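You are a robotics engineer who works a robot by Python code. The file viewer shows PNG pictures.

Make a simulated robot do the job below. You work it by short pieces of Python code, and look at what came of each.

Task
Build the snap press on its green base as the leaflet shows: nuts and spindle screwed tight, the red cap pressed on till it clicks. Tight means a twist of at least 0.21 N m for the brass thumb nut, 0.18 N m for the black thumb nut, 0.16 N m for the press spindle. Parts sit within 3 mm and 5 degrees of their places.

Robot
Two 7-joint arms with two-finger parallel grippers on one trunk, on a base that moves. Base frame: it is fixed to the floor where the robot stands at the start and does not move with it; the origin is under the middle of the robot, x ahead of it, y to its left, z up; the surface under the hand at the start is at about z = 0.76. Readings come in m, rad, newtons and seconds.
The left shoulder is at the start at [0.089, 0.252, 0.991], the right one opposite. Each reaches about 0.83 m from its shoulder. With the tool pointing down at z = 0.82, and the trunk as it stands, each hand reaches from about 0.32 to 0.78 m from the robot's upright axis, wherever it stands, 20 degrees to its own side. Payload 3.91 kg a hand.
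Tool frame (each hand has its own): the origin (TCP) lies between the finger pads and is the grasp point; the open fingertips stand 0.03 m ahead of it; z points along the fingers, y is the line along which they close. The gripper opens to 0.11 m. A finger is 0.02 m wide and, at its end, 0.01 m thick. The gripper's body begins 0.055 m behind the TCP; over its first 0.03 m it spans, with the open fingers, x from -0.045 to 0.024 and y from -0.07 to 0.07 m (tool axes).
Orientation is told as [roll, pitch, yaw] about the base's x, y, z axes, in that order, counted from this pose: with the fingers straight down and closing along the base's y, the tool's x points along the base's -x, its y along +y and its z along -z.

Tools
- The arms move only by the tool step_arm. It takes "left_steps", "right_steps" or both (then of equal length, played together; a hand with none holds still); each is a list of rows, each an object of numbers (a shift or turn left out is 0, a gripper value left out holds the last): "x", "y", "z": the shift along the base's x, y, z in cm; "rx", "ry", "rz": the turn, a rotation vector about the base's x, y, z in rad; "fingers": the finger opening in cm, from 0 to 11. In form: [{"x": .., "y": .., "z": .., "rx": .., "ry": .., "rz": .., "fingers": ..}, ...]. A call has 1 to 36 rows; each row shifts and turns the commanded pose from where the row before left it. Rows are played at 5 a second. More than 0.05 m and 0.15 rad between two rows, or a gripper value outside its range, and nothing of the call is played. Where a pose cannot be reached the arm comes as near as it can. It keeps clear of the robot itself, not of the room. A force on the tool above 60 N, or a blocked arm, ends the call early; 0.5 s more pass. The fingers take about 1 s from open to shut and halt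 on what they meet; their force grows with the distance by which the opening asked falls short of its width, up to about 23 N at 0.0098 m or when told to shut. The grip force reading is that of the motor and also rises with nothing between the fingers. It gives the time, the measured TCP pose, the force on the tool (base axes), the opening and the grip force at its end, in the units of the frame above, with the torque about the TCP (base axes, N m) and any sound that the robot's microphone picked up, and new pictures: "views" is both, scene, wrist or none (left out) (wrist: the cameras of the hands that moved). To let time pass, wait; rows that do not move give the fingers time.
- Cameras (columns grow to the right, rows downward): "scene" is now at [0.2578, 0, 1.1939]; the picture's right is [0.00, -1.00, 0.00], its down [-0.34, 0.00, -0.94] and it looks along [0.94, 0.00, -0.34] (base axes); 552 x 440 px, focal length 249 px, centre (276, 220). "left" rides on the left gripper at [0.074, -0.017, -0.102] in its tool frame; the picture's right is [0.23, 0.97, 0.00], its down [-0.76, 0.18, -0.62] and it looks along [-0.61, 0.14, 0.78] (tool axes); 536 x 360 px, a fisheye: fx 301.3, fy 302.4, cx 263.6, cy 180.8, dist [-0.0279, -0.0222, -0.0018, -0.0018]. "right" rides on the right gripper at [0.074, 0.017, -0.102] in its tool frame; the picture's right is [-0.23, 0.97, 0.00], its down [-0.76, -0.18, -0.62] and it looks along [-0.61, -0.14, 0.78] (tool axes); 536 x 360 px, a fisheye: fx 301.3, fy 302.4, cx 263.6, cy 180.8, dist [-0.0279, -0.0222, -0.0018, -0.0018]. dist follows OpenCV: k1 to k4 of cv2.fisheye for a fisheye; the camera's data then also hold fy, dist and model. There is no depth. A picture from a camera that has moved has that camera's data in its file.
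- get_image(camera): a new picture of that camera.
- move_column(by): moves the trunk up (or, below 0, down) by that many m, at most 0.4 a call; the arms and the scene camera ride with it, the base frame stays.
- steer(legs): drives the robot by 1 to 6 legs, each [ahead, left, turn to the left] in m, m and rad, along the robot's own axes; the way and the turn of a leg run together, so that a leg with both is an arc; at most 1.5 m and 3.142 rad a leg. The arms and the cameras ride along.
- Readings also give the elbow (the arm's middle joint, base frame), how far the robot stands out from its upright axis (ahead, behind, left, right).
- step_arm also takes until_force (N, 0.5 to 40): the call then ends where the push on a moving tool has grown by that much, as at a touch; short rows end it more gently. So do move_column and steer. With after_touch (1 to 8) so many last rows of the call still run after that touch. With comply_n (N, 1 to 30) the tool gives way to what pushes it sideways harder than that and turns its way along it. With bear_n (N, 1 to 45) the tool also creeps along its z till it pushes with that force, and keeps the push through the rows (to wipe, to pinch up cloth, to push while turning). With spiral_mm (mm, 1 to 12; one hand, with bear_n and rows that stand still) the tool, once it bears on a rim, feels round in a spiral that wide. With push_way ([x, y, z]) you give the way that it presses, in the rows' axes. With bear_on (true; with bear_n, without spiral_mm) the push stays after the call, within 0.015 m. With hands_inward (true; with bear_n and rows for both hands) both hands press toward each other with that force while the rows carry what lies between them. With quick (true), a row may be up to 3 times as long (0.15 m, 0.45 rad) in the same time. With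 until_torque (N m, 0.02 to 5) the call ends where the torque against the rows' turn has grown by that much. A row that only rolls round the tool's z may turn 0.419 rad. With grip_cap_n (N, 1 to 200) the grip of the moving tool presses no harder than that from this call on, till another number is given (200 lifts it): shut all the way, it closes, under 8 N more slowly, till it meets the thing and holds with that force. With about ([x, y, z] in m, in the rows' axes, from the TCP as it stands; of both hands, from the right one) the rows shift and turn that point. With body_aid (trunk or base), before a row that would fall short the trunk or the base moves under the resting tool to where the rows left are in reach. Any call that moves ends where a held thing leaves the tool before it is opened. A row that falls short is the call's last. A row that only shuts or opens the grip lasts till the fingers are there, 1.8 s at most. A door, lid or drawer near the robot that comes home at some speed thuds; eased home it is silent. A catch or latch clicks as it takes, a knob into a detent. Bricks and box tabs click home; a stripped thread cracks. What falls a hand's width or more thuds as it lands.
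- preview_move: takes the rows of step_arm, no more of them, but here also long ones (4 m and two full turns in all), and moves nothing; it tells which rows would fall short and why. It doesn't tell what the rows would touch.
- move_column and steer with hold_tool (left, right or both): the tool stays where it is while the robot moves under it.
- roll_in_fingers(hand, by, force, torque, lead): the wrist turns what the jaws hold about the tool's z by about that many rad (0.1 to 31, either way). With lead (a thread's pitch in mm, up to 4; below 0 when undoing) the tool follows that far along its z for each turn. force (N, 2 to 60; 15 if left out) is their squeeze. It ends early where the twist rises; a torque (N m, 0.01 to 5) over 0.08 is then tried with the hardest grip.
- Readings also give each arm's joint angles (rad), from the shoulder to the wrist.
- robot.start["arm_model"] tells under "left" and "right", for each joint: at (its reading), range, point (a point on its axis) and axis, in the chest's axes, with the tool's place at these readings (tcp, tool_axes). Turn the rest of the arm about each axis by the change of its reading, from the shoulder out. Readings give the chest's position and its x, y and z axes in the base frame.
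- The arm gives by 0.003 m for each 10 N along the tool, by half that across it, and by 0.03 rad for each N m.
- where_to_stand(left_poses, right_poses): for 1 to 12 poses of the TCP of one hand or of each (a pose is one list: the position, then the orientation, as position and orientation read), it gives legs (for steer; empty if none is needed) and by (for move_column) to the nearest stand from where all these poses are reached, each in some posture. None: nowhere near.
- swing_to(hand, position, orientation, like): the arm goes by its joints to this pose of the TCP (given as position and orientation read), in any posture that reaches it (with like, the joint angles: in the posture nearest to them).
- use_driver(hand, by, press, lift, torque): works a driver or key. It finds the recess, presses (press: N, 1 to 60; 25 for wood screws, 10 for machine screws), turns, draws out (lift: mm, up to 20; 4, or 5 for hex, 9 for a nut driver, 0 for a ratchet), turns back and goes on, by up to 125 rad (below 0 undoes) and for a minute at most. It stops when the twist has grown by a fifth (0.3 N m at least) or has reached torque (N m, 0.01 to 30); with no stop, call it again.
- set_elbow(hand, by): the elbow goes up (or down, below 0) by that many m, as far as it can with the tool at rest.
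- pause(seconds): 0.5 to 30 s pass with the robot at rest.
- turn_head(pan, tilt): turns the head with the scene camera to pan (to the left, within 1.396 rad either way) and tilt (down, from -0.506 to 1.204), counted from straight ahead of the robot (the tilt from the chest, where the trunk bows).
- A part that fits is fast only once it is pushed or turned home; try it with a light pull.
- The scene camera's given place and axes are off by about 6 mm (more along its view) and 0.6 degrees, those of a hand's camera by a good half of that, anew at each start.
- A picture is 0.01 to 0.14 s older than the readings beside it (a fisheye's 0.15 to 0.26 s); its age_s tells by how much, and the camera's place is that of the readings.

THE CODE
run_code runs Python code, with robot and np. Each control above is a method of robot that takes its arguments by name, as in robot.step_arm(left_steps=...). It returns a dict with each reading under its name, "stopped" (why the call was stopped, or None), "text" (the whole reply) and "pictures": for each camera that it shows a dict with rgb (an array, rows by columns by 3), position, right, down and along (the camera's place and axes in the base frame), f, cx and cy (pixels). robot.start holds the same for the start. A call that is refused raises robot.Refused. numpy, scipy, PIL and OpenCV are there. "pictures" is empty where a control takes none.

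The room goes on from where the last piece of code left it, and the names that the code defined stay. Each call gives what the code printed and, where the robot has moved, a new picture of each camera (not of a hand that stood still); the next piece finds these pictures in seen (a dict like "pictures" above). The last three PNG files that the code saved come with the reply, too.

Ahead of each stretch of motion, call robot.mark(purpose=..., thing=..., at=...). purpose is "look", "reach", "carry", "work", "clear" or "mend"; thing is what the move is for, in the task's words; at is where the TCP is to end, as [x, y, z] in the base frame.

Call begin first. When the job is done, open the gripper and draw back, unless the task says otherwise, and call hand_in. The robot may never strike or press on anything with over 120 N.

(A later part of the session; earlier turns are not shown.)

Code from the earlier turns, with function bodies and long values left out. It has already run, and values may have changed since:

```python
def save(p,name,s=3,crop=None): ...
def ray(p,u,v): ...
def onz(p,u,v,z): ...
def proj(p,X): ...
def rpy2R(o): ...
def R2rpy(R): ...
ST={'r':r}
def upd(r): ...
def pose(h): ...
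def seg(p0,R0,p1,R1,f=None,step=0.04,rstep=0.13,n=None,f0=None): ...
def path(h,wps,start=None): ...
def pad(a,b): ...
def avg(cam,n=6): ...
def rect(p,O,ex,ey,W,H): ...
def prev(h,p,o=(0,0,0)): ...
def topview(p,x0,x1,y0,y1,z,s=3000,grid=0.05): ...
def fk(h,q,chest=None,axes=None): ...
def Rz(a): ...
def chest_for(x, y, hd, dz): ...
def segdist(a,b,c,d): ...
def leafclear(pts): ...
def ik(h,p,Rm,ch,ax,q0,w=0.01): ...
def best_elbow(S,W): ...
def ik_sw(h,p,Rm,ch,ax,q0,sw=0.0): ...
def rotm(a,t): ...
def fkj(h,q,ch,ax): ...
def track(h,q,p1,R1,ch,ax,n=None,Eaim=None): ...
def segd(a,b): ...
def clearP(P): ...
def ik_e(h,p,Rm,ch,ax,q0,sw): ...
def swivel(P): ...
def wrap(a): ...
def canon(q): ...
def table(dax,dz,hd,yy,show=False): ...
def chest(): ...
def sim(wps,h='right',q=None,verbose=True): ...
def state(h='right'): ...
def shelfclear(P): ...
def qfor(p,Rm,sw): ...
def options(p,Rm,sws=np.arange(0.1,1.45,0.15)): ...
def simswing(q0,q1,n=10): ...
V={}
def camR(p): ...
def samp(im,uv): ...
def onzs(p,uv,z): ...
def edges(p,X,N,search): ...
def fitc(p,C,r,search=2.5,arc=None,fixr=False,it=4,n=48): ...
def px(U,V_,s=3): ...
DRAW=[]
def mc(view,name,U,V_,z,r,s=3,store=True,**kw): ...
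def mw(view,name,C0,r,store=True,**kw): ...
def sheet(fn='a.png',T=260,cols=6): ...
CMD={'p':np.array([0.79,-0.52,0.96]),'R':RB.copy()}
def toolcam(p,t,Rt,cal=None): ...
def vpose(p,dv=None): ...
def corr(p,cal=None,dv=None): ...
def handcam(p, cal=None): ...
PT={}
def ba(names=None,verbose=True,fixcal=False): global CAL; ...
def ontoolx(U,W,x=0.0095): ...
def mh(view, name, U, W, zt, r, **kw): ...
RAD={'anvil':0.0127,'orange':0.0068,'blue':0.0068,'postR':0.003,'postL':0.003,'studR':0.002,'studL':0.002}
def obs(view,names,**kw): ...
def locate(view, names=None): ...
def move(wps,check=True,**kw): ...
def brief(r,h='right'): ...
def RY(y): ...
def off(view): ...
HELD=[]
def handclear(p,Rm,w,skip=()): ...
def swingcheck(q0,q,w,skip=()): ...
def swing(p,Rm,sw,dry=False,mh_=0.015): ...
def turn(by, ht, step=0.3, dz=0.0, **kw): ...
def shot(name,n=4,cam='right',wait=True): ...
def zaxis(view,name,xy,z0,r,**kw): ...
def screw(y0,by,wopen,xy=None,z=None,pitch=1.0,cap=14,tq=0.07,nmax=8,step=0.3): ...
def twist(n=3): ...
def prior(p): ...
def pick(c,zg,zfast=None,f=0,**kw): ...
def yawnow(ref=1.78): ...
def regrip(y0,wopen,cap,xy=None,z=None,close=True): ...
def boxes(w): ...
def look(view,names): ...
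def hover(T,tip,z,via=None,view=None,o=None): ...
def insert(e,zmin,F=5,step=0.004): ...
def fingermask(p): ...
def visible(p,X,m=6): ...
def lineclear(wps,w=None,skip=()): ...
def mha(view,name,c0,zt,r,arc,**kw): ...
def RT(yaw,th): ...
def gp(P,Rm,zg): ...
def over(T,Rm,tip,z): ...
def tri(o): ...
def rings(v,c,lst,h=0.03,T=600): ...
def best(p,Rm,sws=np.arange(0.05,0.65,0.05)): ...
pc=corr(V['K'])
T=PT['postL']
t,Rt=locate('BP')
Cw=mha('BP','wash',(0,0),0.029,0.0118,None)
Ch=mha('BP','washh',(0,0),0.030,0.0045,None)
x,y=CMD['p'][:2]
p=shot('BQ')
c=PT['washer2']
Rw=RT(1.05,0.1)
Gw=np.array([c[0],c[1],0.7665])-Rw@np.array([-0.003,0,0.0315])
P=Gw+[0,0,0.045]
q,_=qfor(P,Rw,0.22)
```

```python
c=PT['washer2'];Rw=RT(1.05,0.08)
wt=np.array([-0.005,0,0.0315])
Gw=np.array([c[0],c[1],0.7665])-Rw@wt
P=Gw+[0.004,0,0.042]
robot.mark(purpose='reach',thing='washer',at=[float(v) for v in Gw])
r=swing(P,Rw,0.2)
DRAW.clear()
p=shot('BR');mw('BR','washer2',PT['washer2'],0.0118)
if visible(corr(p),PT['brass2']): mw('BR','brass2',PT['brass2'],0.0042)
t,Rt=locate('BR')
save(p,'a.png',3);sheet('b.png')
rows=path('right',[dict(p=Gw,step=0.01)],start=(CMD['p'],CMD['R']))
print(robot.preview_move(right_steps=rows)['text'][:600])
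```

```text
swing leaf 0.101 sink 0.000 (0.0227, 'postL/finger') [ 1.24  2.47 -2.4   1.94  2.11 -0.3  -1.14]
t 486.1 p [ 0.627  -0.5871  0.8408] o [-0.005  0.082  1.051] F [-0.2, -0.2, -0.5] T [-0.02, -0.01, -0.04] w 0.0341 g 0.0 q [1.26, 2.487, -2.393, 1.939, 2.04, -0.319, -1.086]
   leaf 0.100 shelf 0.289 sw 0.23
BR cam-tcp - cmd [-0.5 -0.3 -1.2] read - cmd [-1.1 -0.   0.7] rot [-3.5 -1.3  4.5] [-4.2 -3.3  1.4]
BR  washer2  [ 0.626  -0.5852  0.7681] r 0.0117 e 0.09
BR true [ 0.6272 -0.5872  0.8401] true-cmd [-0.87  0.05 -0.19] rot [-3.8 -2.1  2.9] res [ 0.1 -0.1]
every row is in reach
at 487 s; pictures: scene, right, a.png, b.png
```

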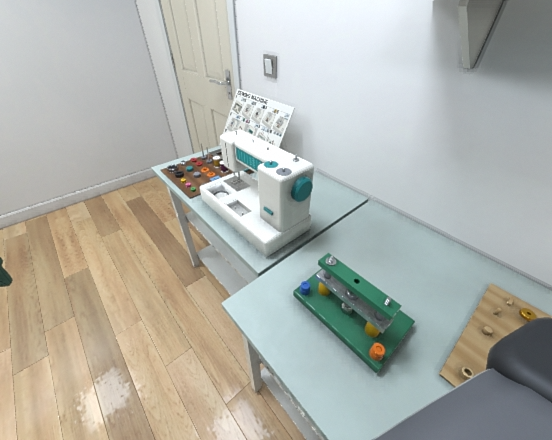

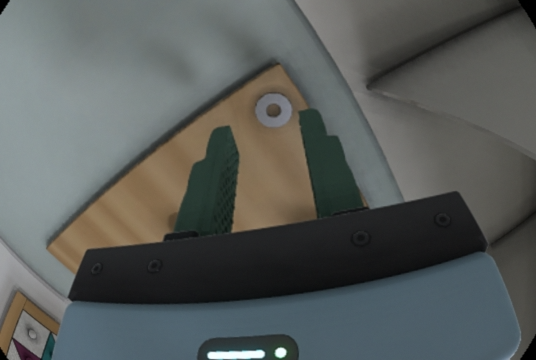

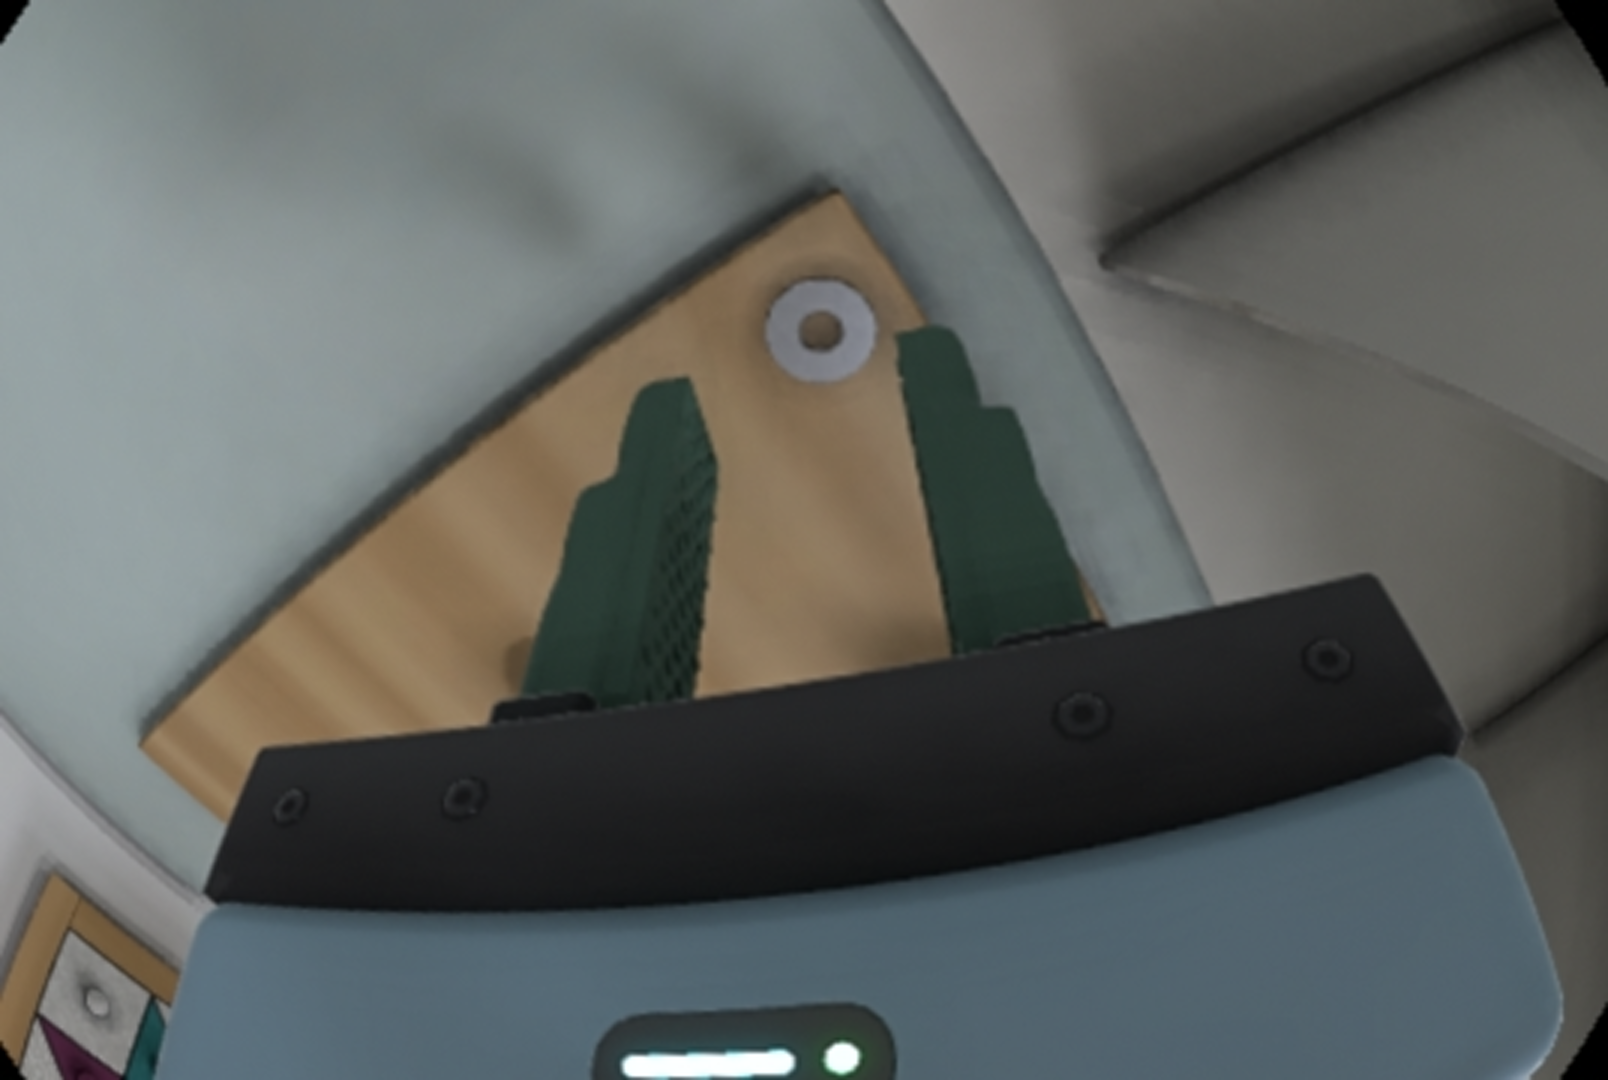

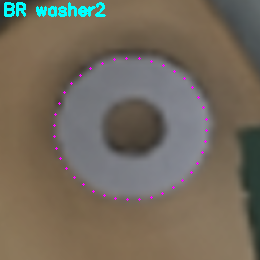

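```python
G=Gw-off('BR')*[1,1,0]
r=move([dict(p=[G[0],G[1],0.804],step=0.012)],until_force=4)
assert not r['stopped']
r=move([dict(p=[G[0],G[1],0.793],step=0.002)],until_force=2.5)
p=shot('BS',wait=False);save(p,'a.png',8,crop=(190,80,350,200))
```

```text
t 488.4 p [ 0.6249 -0.5868  0.8039] o [-0.005  0.082  1.051] F [-0.6, -0.1, 0.0] T [-0.03, 0.0, -0.01] w 0.0341 g 0.0 q [1.328, 2.389, -2.496, 1.888, 2.007, -0.236, -1.03]
   leaf 0.091 shelf 0.277 sw 0.16
t 489.9 p [ 0.6256 -0.5877  0.8002] o [-0.005  0.082  1.051] F [-0.5, -0.2, 0.7] T [0.01, 0.0, 0.0] w 0.0341 g 0.0 q [1.339, 2.375, -2.512, 1.88, 2.002, -0.223, -1.021] stopped in row 5 (right hand): the force on the tool changed by as much as was asked; the commanded pose now lies on the row's line, as far along as the tool got
   leaf 0.091 shelf 0.276 sw 0.15
BS cam-tcp - cmd [-0.4 -0.1 -1.7] read - cmd [ 0.6 -0.4  0. ] rot [-3.8 -1.8  3.8] [-4.2 -3.3  1.4]
at 490 s; pictures: scene, right, a.png
```

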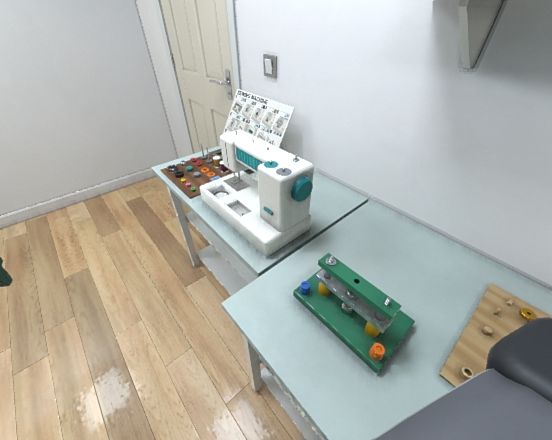

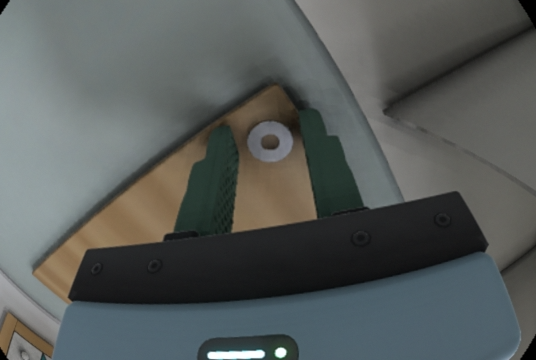

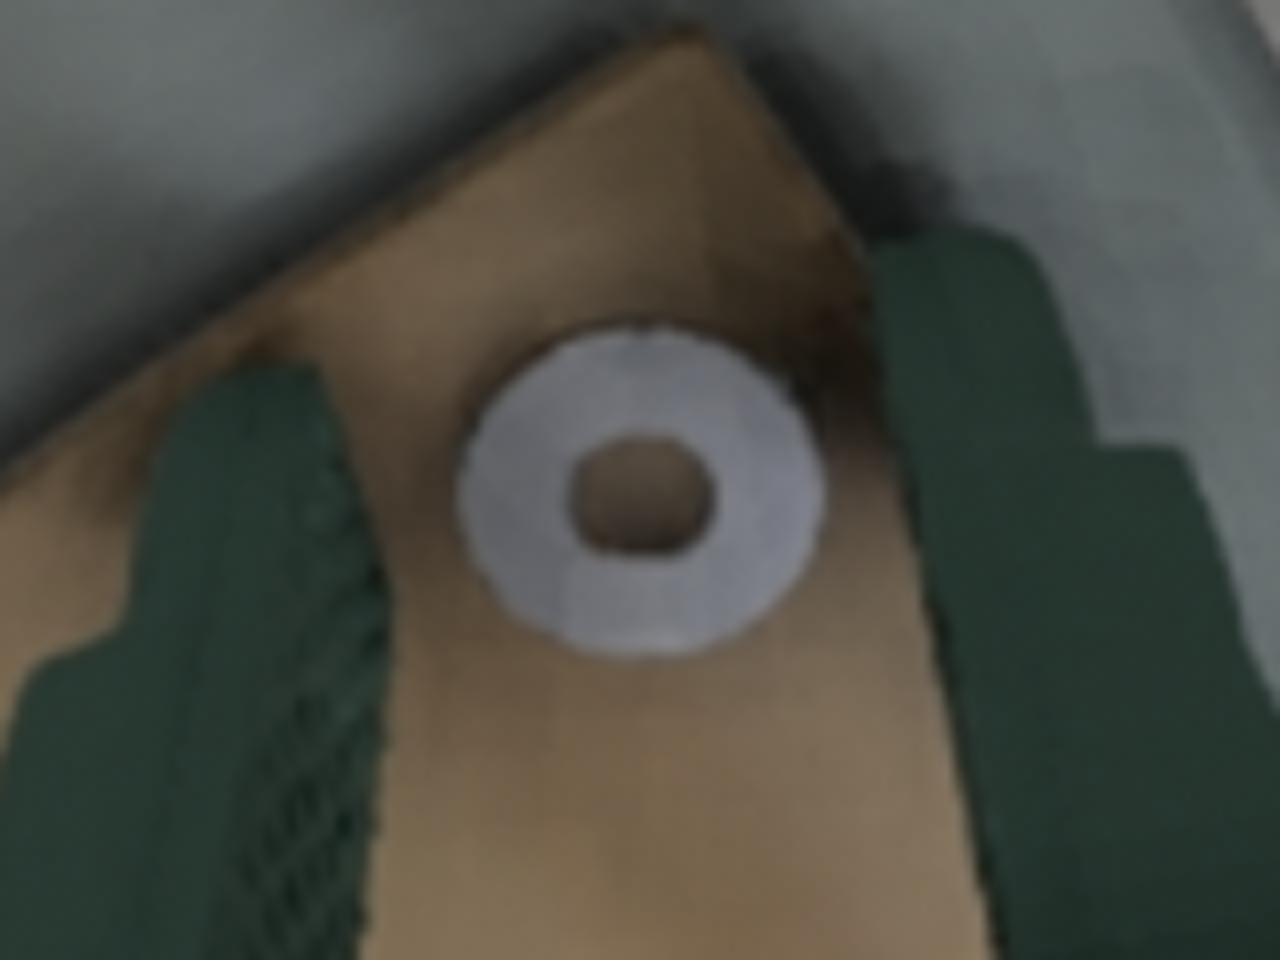

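```python
r=upd(robot.step_arm(right_steps=[{},{},{'fingers':0},{}],bear_n=2,grip_cap_n=12));brief(r)
CMD['p'][2]=0.7988
x,y,z=CMD['p']
robot.mark(purpose='carry',thing='washer',at=[float(PT['postR'][0]),float(PT['postR'][1]),0.932])
if 0.02<r['right_width']<0.026:
    r=move([dict(p=[x,y,z+0.006],step=0.003),dict(p=[x+0.04,y+0.005,z+0.045],step=0.02)])
p=shot('BT');save(p,'a.png',8,crop=(190,80,350,200))
```

```text
t 491.4 p [ 0.6246 -0.5865  0.7991] o [0.   0.08 1.05] F [-0.6, 1.0, 2.6] T [0.03, 0.02, 0.04] w 0.0234 g 11.2 q [1.349, 2.382, -2.512, 1.876, 2.004, -0.236, -1.03]
t 493.0 p [ 0.6642 -0.5821  0.8451] o [-0.002  0.08   1.051] F [-0.5, 0.6, -0.2] T [0.0, -0.02, 0.02] w 0.0234 g 11.4 q [1.278, 2.461, -2.304, 1.876, 2.059, -0.419, -1.061]
   leaf 0.130 shelf 0.278 sw 0.31
BT cam-tcp - cmd [ 0.7 -0.6 -0.3] read - cmd [-1.   0.1  0.9] rot [-2.7 -0.9  1.1] [-0.9  0.5  2. ]
at 494 s; pictures: scene, right, a.png
```

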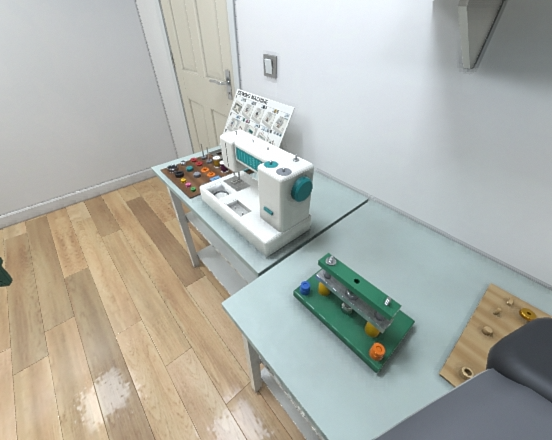

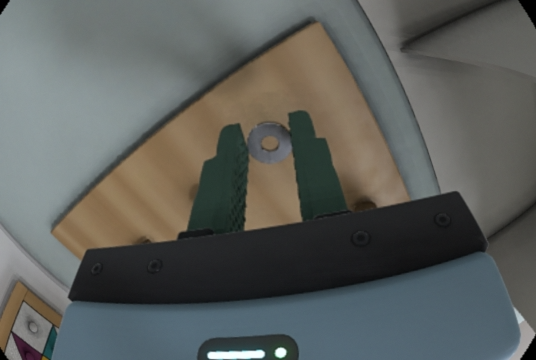

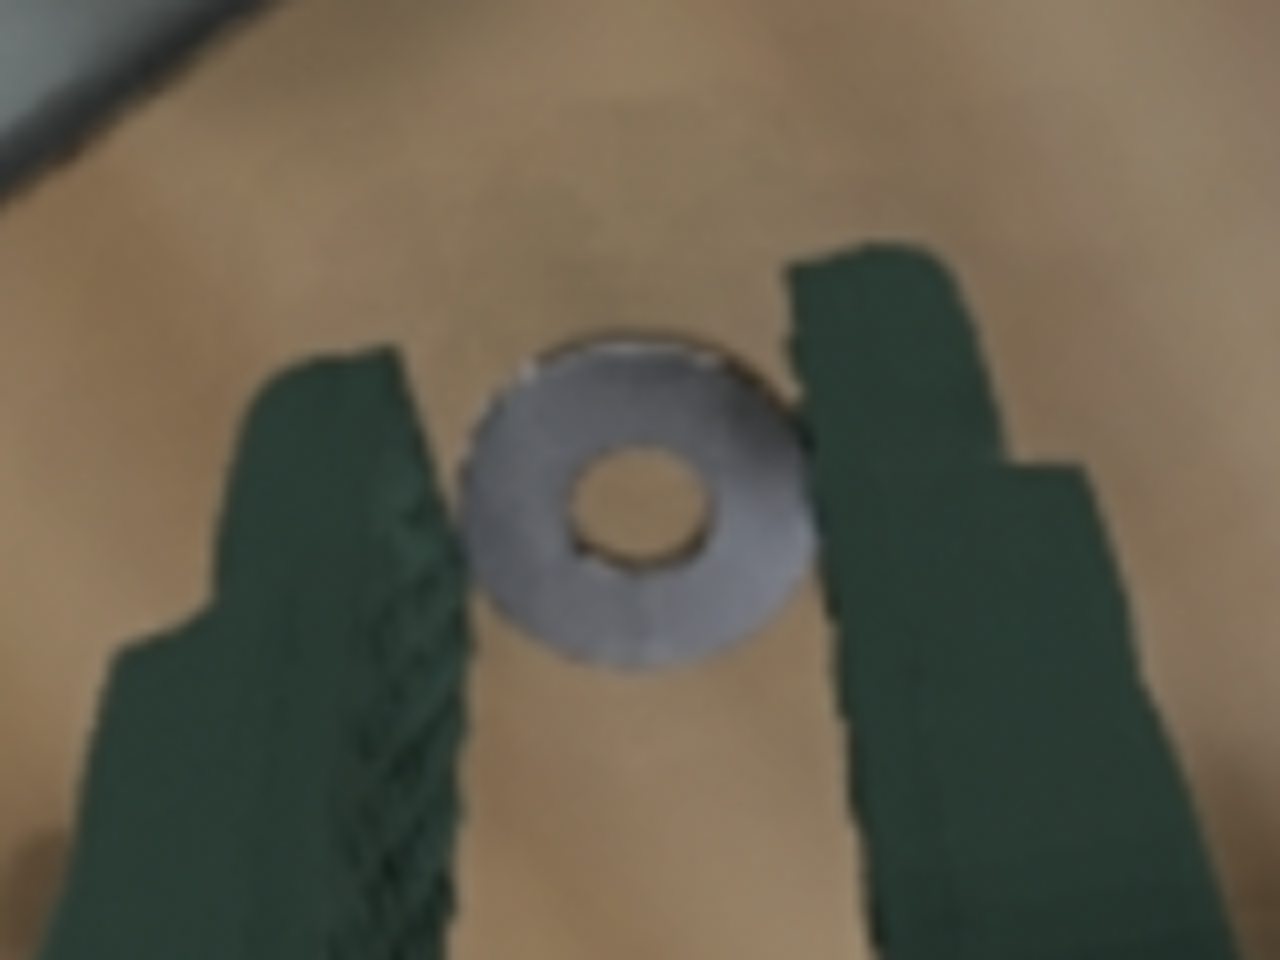

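```python
T=PT['postR'];Rb=RT(1.43,0.08);wt=np.array([-0.0058,0,0.0296])
P=over(T,Rb,wt,0.958)
swing(P,Rb,1.02,dry=True)
r=swing(P,Rb,1.02)
p=shot('BU');DRAW.clear()
for n in ('studR','postR'): mw('BU',n,PT[n],RAD[n],search=1.3)
t,Rt=locate('BU')
Cw,_=mw('BU','wash',t+Rt@wt,0.0118,store=False)
Ch,_=mw('BU','washh',t+Rt@wt,0.0047,store=False)
print(Cw-T,Ch-T)
sheet('b.png');save(p,'a.png',8,crop=(190,70,350,190))
```

```text
swing leaf 0.130 sink 0.000 (0.0307, 'postR/finger') [-0.02  2.12  0.24  2.31  1.85 -1.13  0.53]
swing leaf 0.130 sink 0.000 (0.0307, 'postR/finger') [-0.02  2.12  0.24  2.31  1.85 -1.13  0.53]
t 499.0 p [ 0.6465 -0.0298  0.9866] o [0.003 0.081 1.43 ] F [0.1, -0.3, 0.2] T [-0.04, -0.02, 0.02] w 0.0234 g 10.8 q [-0.021, 2.119, 0.246, 2.309, 1.85, -1.14, 0.524]
   leaf 0.189 shelf 0.143 sw 1.02
BU cam-tcp - cmd [-0.1  0.1 -2.4] read - cmd [ 0.6 -0.9 -1.3] rot [-1.1 -0.7  2.1] [-2.7  2.4  1.8]
BU  studR    [ 0.7234 -0.0065  0.8101] r 0.0019 e 0.04
BU  postR    [ 0.6459 -0.0258  0.9179] r 0.0031 e 0.05
BU true [ 0.646  -0.0291  0.9872] true-cmd [ 0.33 -0.06 -0.76] rot [-1.7  0.9  2.1] res [-0.1  0.   0.2  0. ]
BU  wash     [ 0.6465 -0.026   0.9572] r 0.0118 e 0.09
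BU  washh    [ 0.6465 -0.0262  0.9572] r 0.0049 e 0.06
[ 0.0003 -0.0003  0.0394] [ 0.0004 -0.0005  0.0394]
at 500 s; pictures: scene, right, b.png, a.png
```

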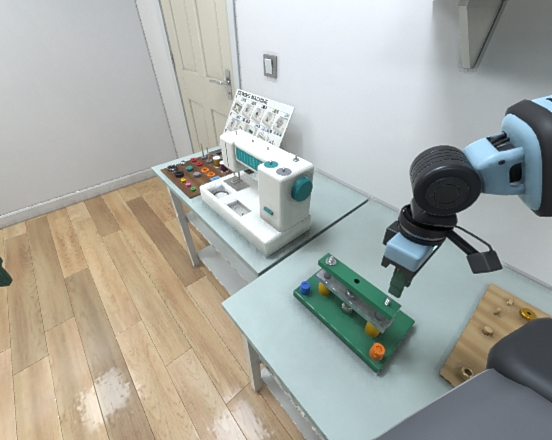

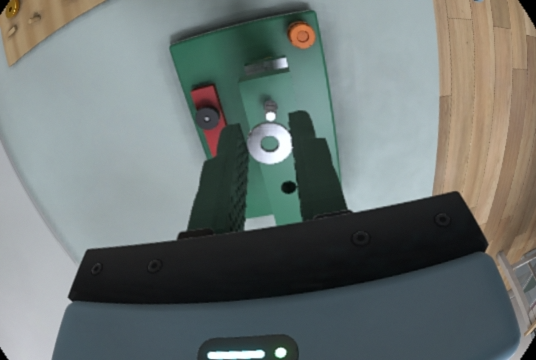

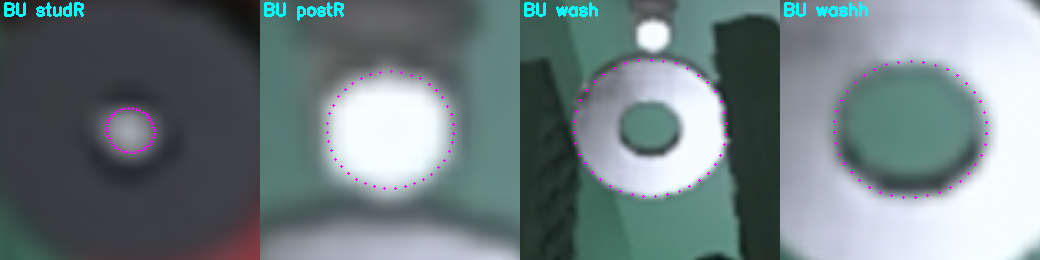

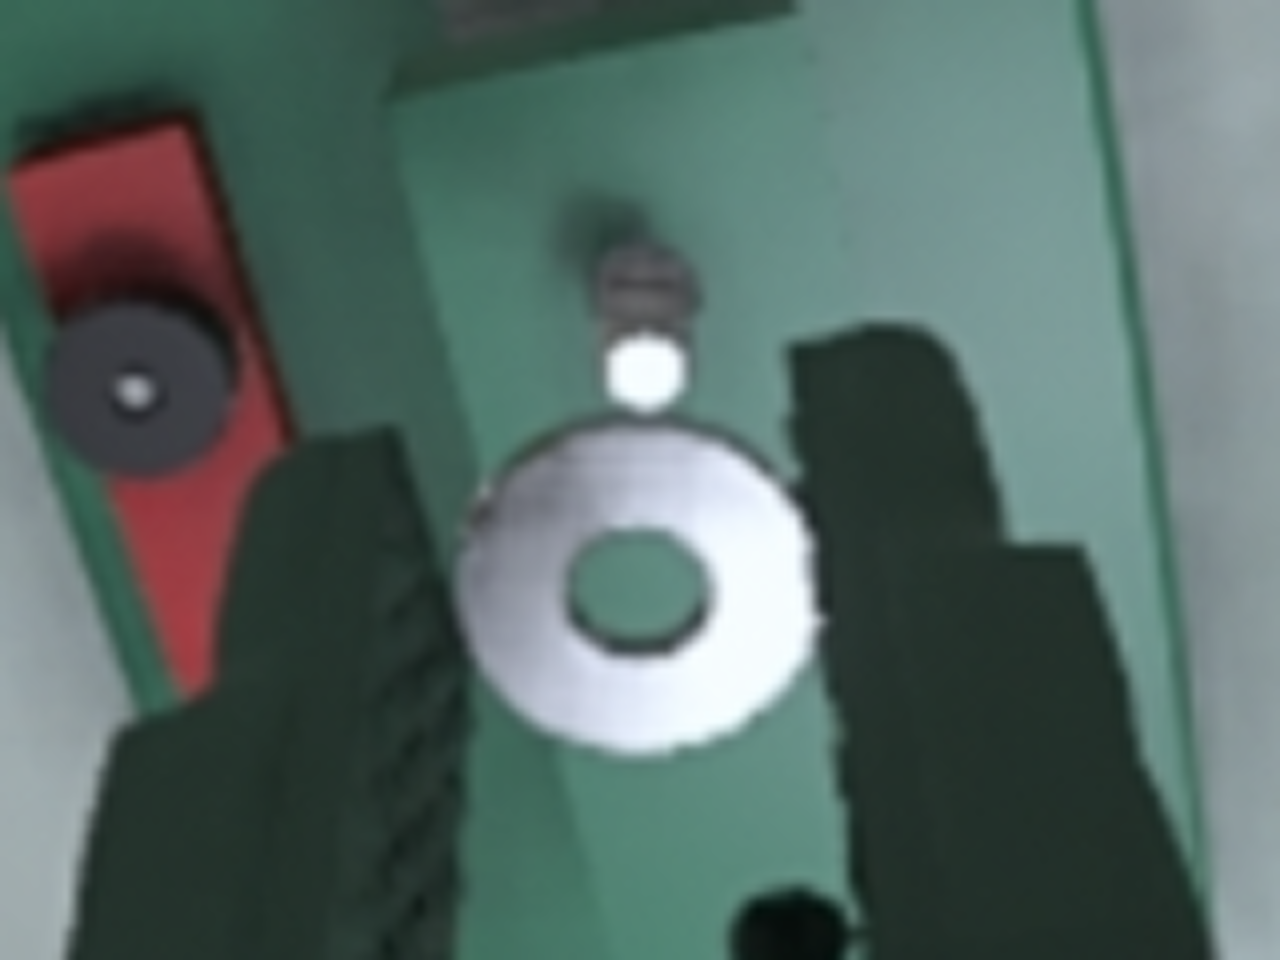

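```python
x,y=CMD['p'][:2]-np.array([0.0003,-0.0003])
r=move([dict(p=[x,y,0.956],step=0.016),dict(p=[x,y,0.926],step=0.003)],until_force=2.5)
```

```text
t 503.2 p [ 0.6453 -0.0277  0.9332] o [0.    0.081 1.43 ] F [0.2, 0.0, 0.6] T [-0.02, 0.0, -0.01] w 0.0234 g 11.4 q [-0.209, 2.147, 0.243, 2.299, 1.705, -1.0, 0.599] stopped in row 12 (right hand): the force on the tool changed by as much as was asked; the commanded pose now lies on the row's line, as far along as the tool got
   leaf 0.186 shelf 0.145 sw 0.94
at 503 s; pictures: scene, right
```

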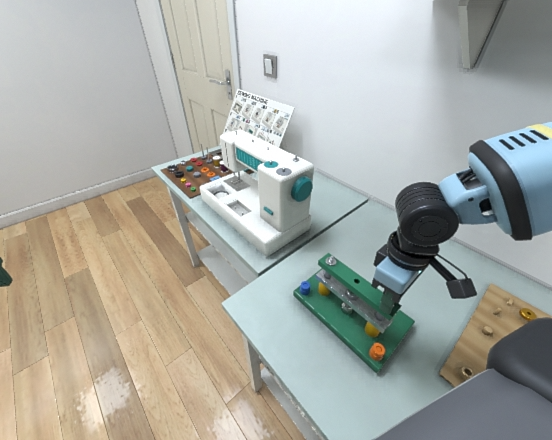

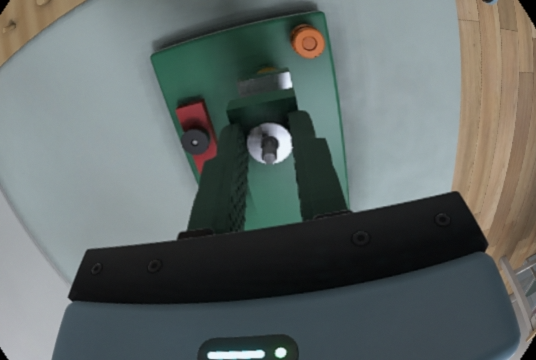

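```python
x,y=CMD['p'][:2]
robot.mark(purpose='clear',thing='washer',at=[float(x),float(y),0.975])
r=move([dict(f=3.4),dict(p=[x,y,0.975],step=0.025,f=4.4)],grip_cap_n=200)
p=shot('BV');save(p,'c.png',8,crop=(190,40,350,160))
c=PT['brass1']
robot.mark(purpose='reach',thing='brass thumb nut',at=[float(c[0]),float(c[1]),0.7995])
r=swing([c[0],c[1],0.85],RY(1.43),0.55)
DRAW.clear()
t,Rt=look('BW',['brass1','peg3','peg4'])
save(V['BW'],'a.png',3);sheet('b.png')
pc=corr(V['AU']);print('sewing',[onz(pc,*px(*uv),z) for uv,z in (((1220,125),0.76),((1480,525),0.76),((1545,370),0.96))])
```

```text
t 504.4 p [ 0.6455 -0.0283  0.9753] o [0.    0.081 1.43 ] F [1.2, -0.3, -0.4] T [0.0, -0.01, -0.01] w 0.0443 g 0.0 q [-0.063, 2.124, 0.244, 2.311, 1.817, -1.107, 0.541]
   leaf 0.188 shelf 0.143 sw 1.01
BV cam-tcp - cmd [-0.1 -0.6 -2. ] read - cmd [0.2 0.7 0. ] rot [-2.5  0.5  1.5] [-1.   0.1  0. ]
swing leaf 0.171 sink 0.000 (0.0147, 'postR/finger') [ 0.4   1.91 -1.    1.42  2.29 -0.74 -0.98]
Traceback (most recent call last):
  File "code147", line 7, in <module>
    r=swing([c[0],c[1],0.85],RY(1.43),0.55)
  File "code44", line 27, in swing
    assert cl>0.075 and dz>-0.02 and hc[0]>mh_
           ^^^^^^^^^^^^^^^^^^^^^^^^^^^^^^^^^^^
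AssertionError
at 505 s; pictures: scene, right, c.png
```

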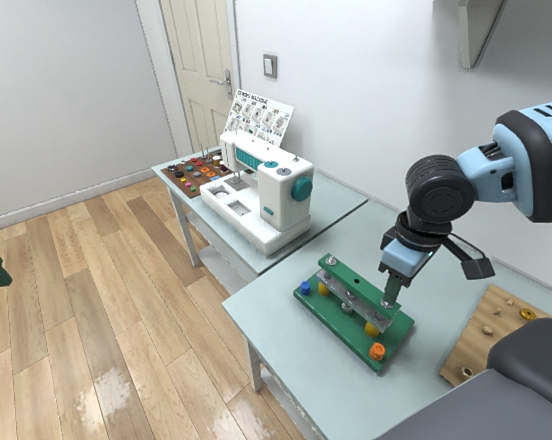

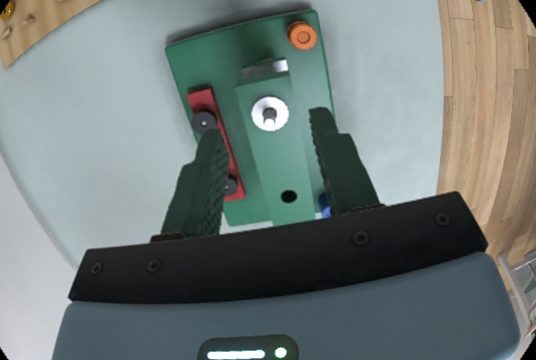

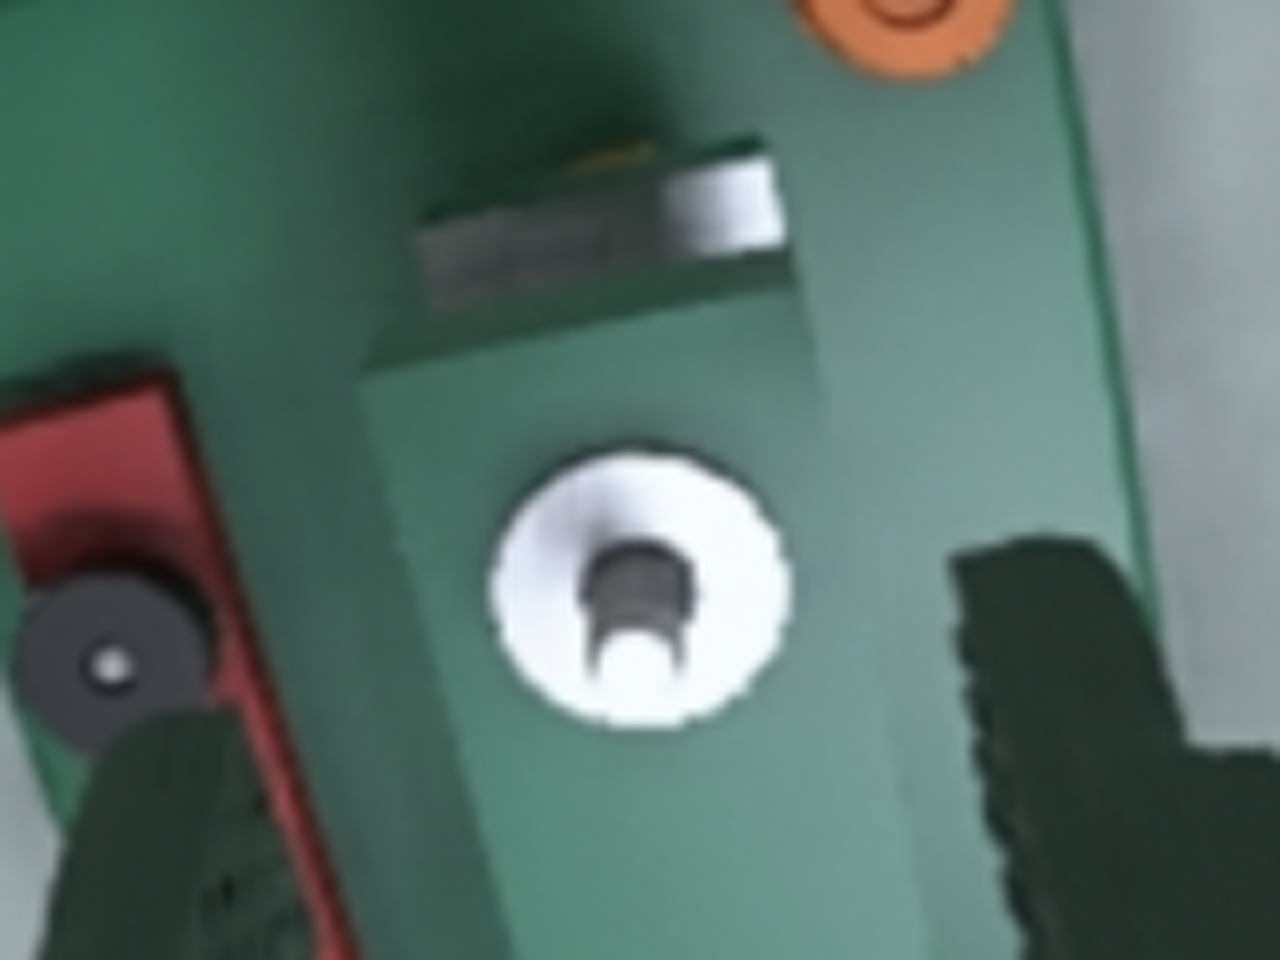

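```python
r=swing([c[0],c[1],0.875],RY(1.43),0.58)
DRAW.clear()
t,Rt=look('BW',['brass1','peg3','peg4'])
save(V['BW'],'a.png',3);sheet('b.png')
pc=corr(V['AU']);print('sewing',[onz(pc,*px(*uv),z) for uv,z in (((1220,125),0.76),((1480,525),0.76),((1545,370),0.96))])
```

```text
swing leaf 0.176 sink 0.000 (0.0172, 'postR/finger') [ 0.48  1.95 -1.03  1.45  2.28 -0.78 -0.97]
t 507.9 p [ 0.9387 -0.2963  0.8747] o [0.002 0.    1.429] F [-0.5, 0.4, -0.3] T [-0.02, 0.03, 0.0] w 0.0443 g 0.1 q [0.511, 1.943, -1.04, 1.443, 2.257, -0.803, -0.963]
   leaf 0.176 shelf 0.164 sw 0.60
BW cam-tcp - cmd [ 1.1  0.5 -1. ] read - cmd [-0.4  0.5 -0.3] rot [-2.2  3.4 -1.2] [-1.7  2.3 -1. ]
BW  brass1   [ 0.9385 -0.2968  0.7795] r 0.0042 e 0.04
BW true [ 0.9391 -0.2959  0.8749] true-cmd [ 0.34  0.47 -0.15] rot [-1.8  2.7 -1.1] res [-0.   0.1]
sewing [array([0.6689, 0.3199, 0.76  ]), array([0.8979, 0.3259, 0.76  ]), array([0.7607, 0.2598, 0.96  ])]
at 508 s; pictures: scene, right, a.png, b.png
```

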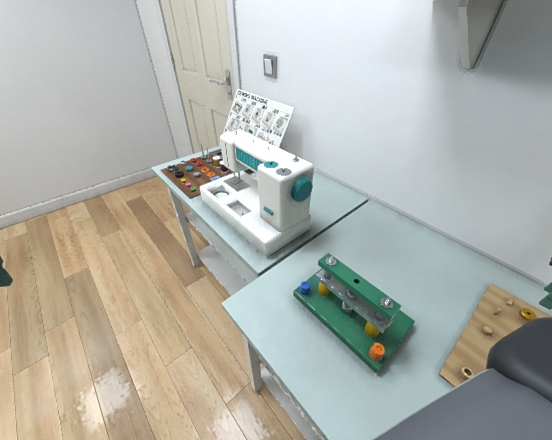

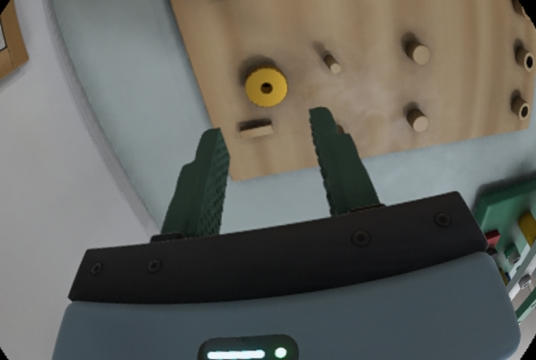

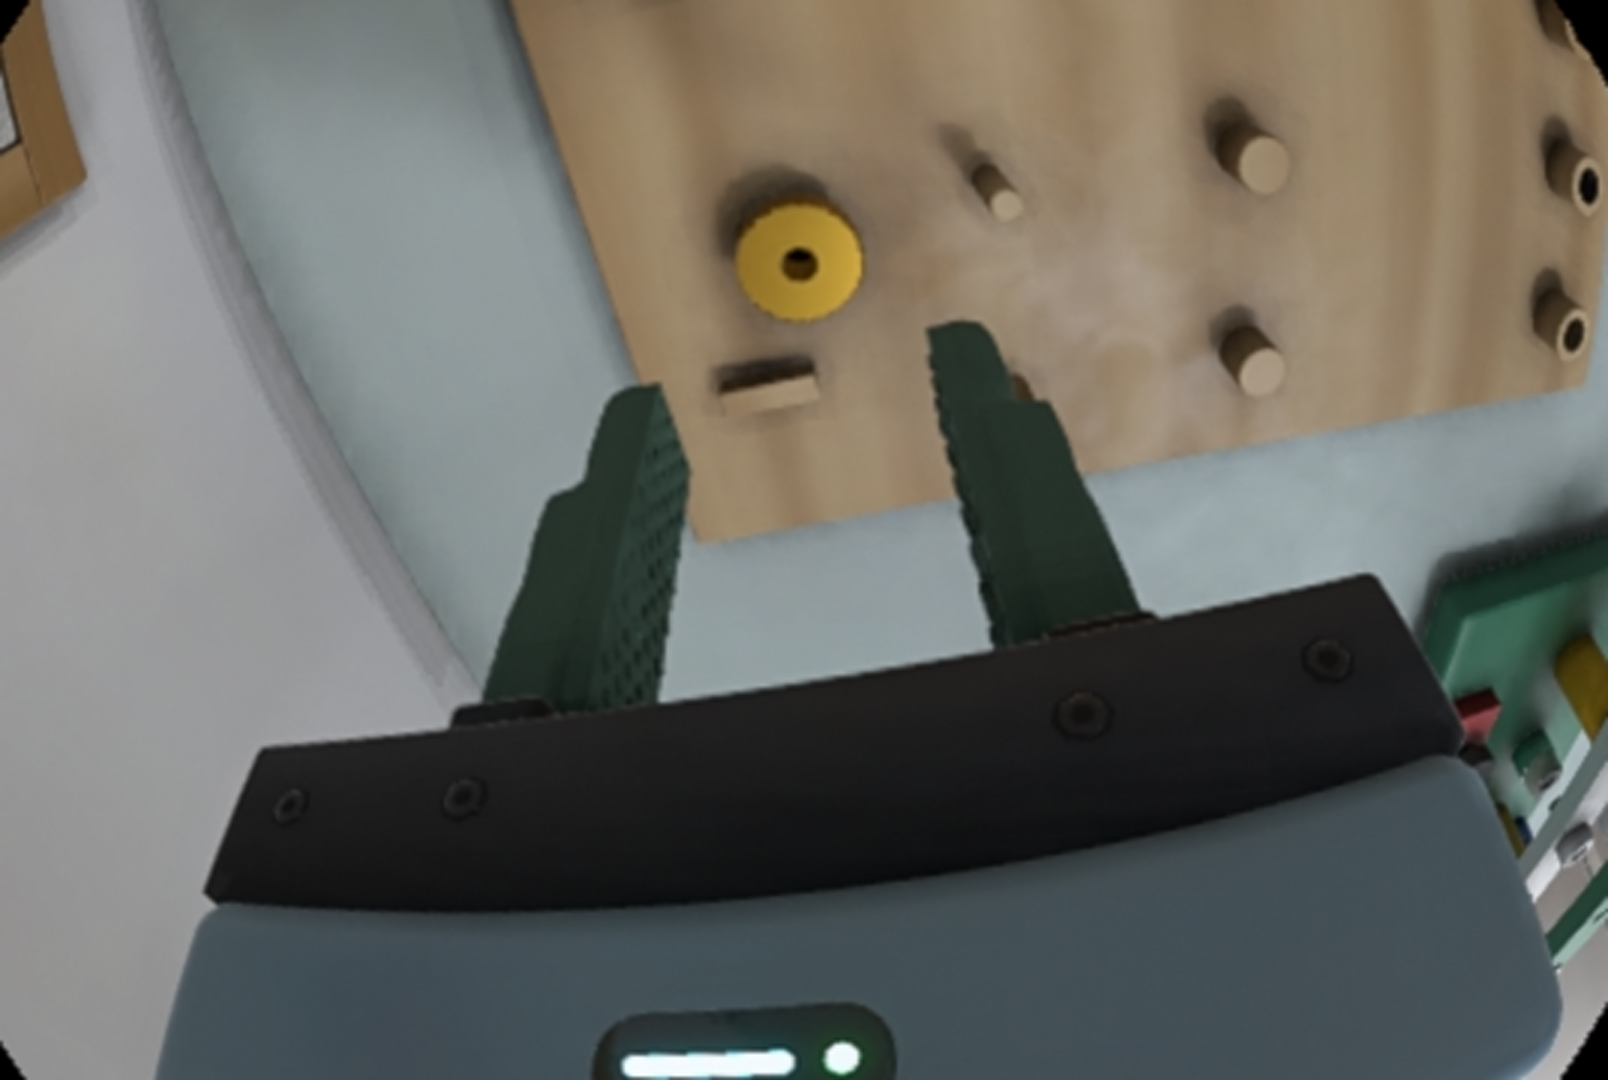

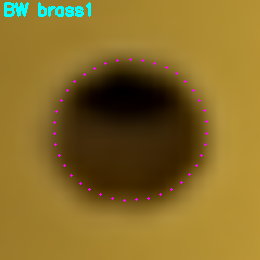

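```python
c=PT['brass1']-off('BW')
r=pick(c,0.7997,zfast=0.82)
x,y,z=CMD['p'];zn=z-PT['brass1'][2]
T=PT['postL']
robot.mark(purpose='carry',thing='brass thumb nut',at=[float(T[0]),float(T[1]),0.94])
assert 0.028<r['right_width']<0.035
r=move([dict(p=[x,y,z+0.01],step=0.006),dict(p=[x-0.02,y+0.02,0.92],step=0.03)])
HELD.append(('nut',(-0.016,-0.016,0.02),(0.016,0.016,0.034)))
options([T[0],T[1],0.985],RY(3.0),[0.9,1.02])
swing([T[0],T[1],0.99],RY(3.0),1.02,dry=True)
```

```text
t 509.4 p [ 0.9381 -0.2975  0.8193] o [0.004 0.004 1.429] F [0.6, -0.2, 0.1] T [0.01, 0.02, -0.01] w 0.0443 g 0.0 q [0.478, 1.812, -1.033, 1.372, 2.189, -0.747, -0.941]
   leaf 0.160 shelf 0.186 sw 0.62
t 510.8 p [ 0.9389 -0.2969  0.7987] o [0.004 0.004 1.429] F [-0.2, -0.4, 0.4] T [0.02, 0.03, -0.03] w 0.0443 g 0.0 q [0.466, 1.759, -1.023, 1.333, 2.157, -0.74, -0.934]
   leaf 0.154 shelf 0.199 sw 0.63
t 511.4 p [ 0.9387 -0.2969  0.7988] o [0.004 0.004 1.429] F [-0.4, 0.3, 0.3] T [-0.05, 0.05, -0.01] w 0.0289 g 22.8 q [0.466, 1.759, -1.023, 1.333, 2.157, -0.74, -0.934]
   leaf 0.154 shelf 0.199 sw 0.63
t 513.1 p [ 0.9172 -0.2767  0.92  ] o [0.004 0.002 1.43 ] F [0.2, 0.1, 0.6] T [0.02, 0.04, -0.03] w 0.0289 g 23.3 q [0.534, 2.073, -1.016, 1.592, 2.26, -0.82, -0.887]
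   leaf 0.187 shelf 0.147 sw 0.60
 sw 0.90 [-0.42  2.4   0.57  1.89  1.99 -1.03 -1.14] margin 0.17 j2 leaf 0.193 shelf 0.172
 sw 1.02 [-0.5   2.32  0.7   1.89  1.91 -1.13 -1.1 ] margin 0.24 j2 leaf 0.187 shelf 0.166
swing leaf 0.187 sink 0.000 (0.0369, 'postL/nut') [-0.49  2.32  0.7   1.89  1.92 -1.13 -1.1 ]
at 513 s; pictures: scene, right
```

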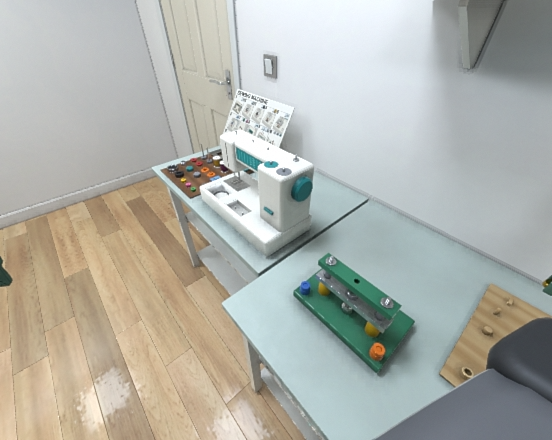

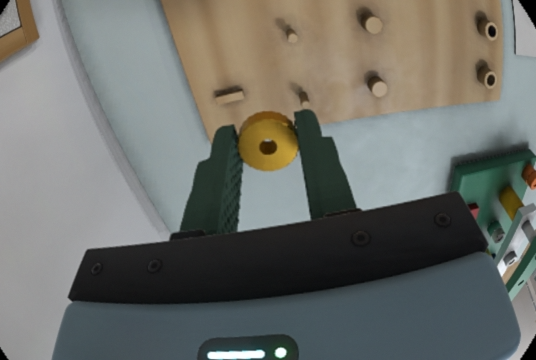

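```python
r=swing([T[0],T[1],0.99],RY(3.0),1.02)
p=shot('BX');DRAW.clear()
mw('BX','postL',PT['postL'],0.0031,search=1.5)
mw('BX','yokemid',PT['yokemid'],0.0064,search=1.8)
t,Rt=locate('BX')
Cn=mha('BX','nut',(0,0),zn,0.0042,None)
print(t+Rt@Cn-T)
sheet('b.png');save(p,'a.png',3)
```

```text
swing leaf 0.187 sink 0.000 (0.0369, 'postL/nut') [-0.49  2.32  0.7   1.89  1.92 -1.13 -1.1 ]
t 517.0 p [0.6665 0.1138 0.9903] o [-0.001  0.     3.   ] F [-0.3, -0.1, 0.5] T [-0.02, 0.01, -0.03] w 0.0289 g 22.8 q [-0.471, 2.325, 0.689, 1.888, 1.923, -1.133, -1.101]
   leaf 0.187 shelf 0.166 sw 1.01
BX cam-tcp - cmd [ 0.1 -1.2 -0.8] read - cmd [ 1.1  0.7 -0.1] rot [ 0.6 -4.5 -1.4] [-2.1 -0.7 -4. ]
BX  postL    [0.6642 0.1133 0.9179] r 0.0037 e 0.18
BX  yokemid  [0.655  0.0427 0.8987] r 0.0064 e 0.08
BX true [0.6658 0.1132 0.9886] true-cmd [ 0.67  0.13 -1.37] rot [-0.3 -2.8 -2.7] res [ 0.4 -0.1 -0.7  0. ]
BX nut tool [-0.0013 -0.0003  0.0202] r 0.0042 e 0.05
[-0.0005  0.0006  0.0505]
at 517 s; pictures: scene, right, b.png, a.png
```

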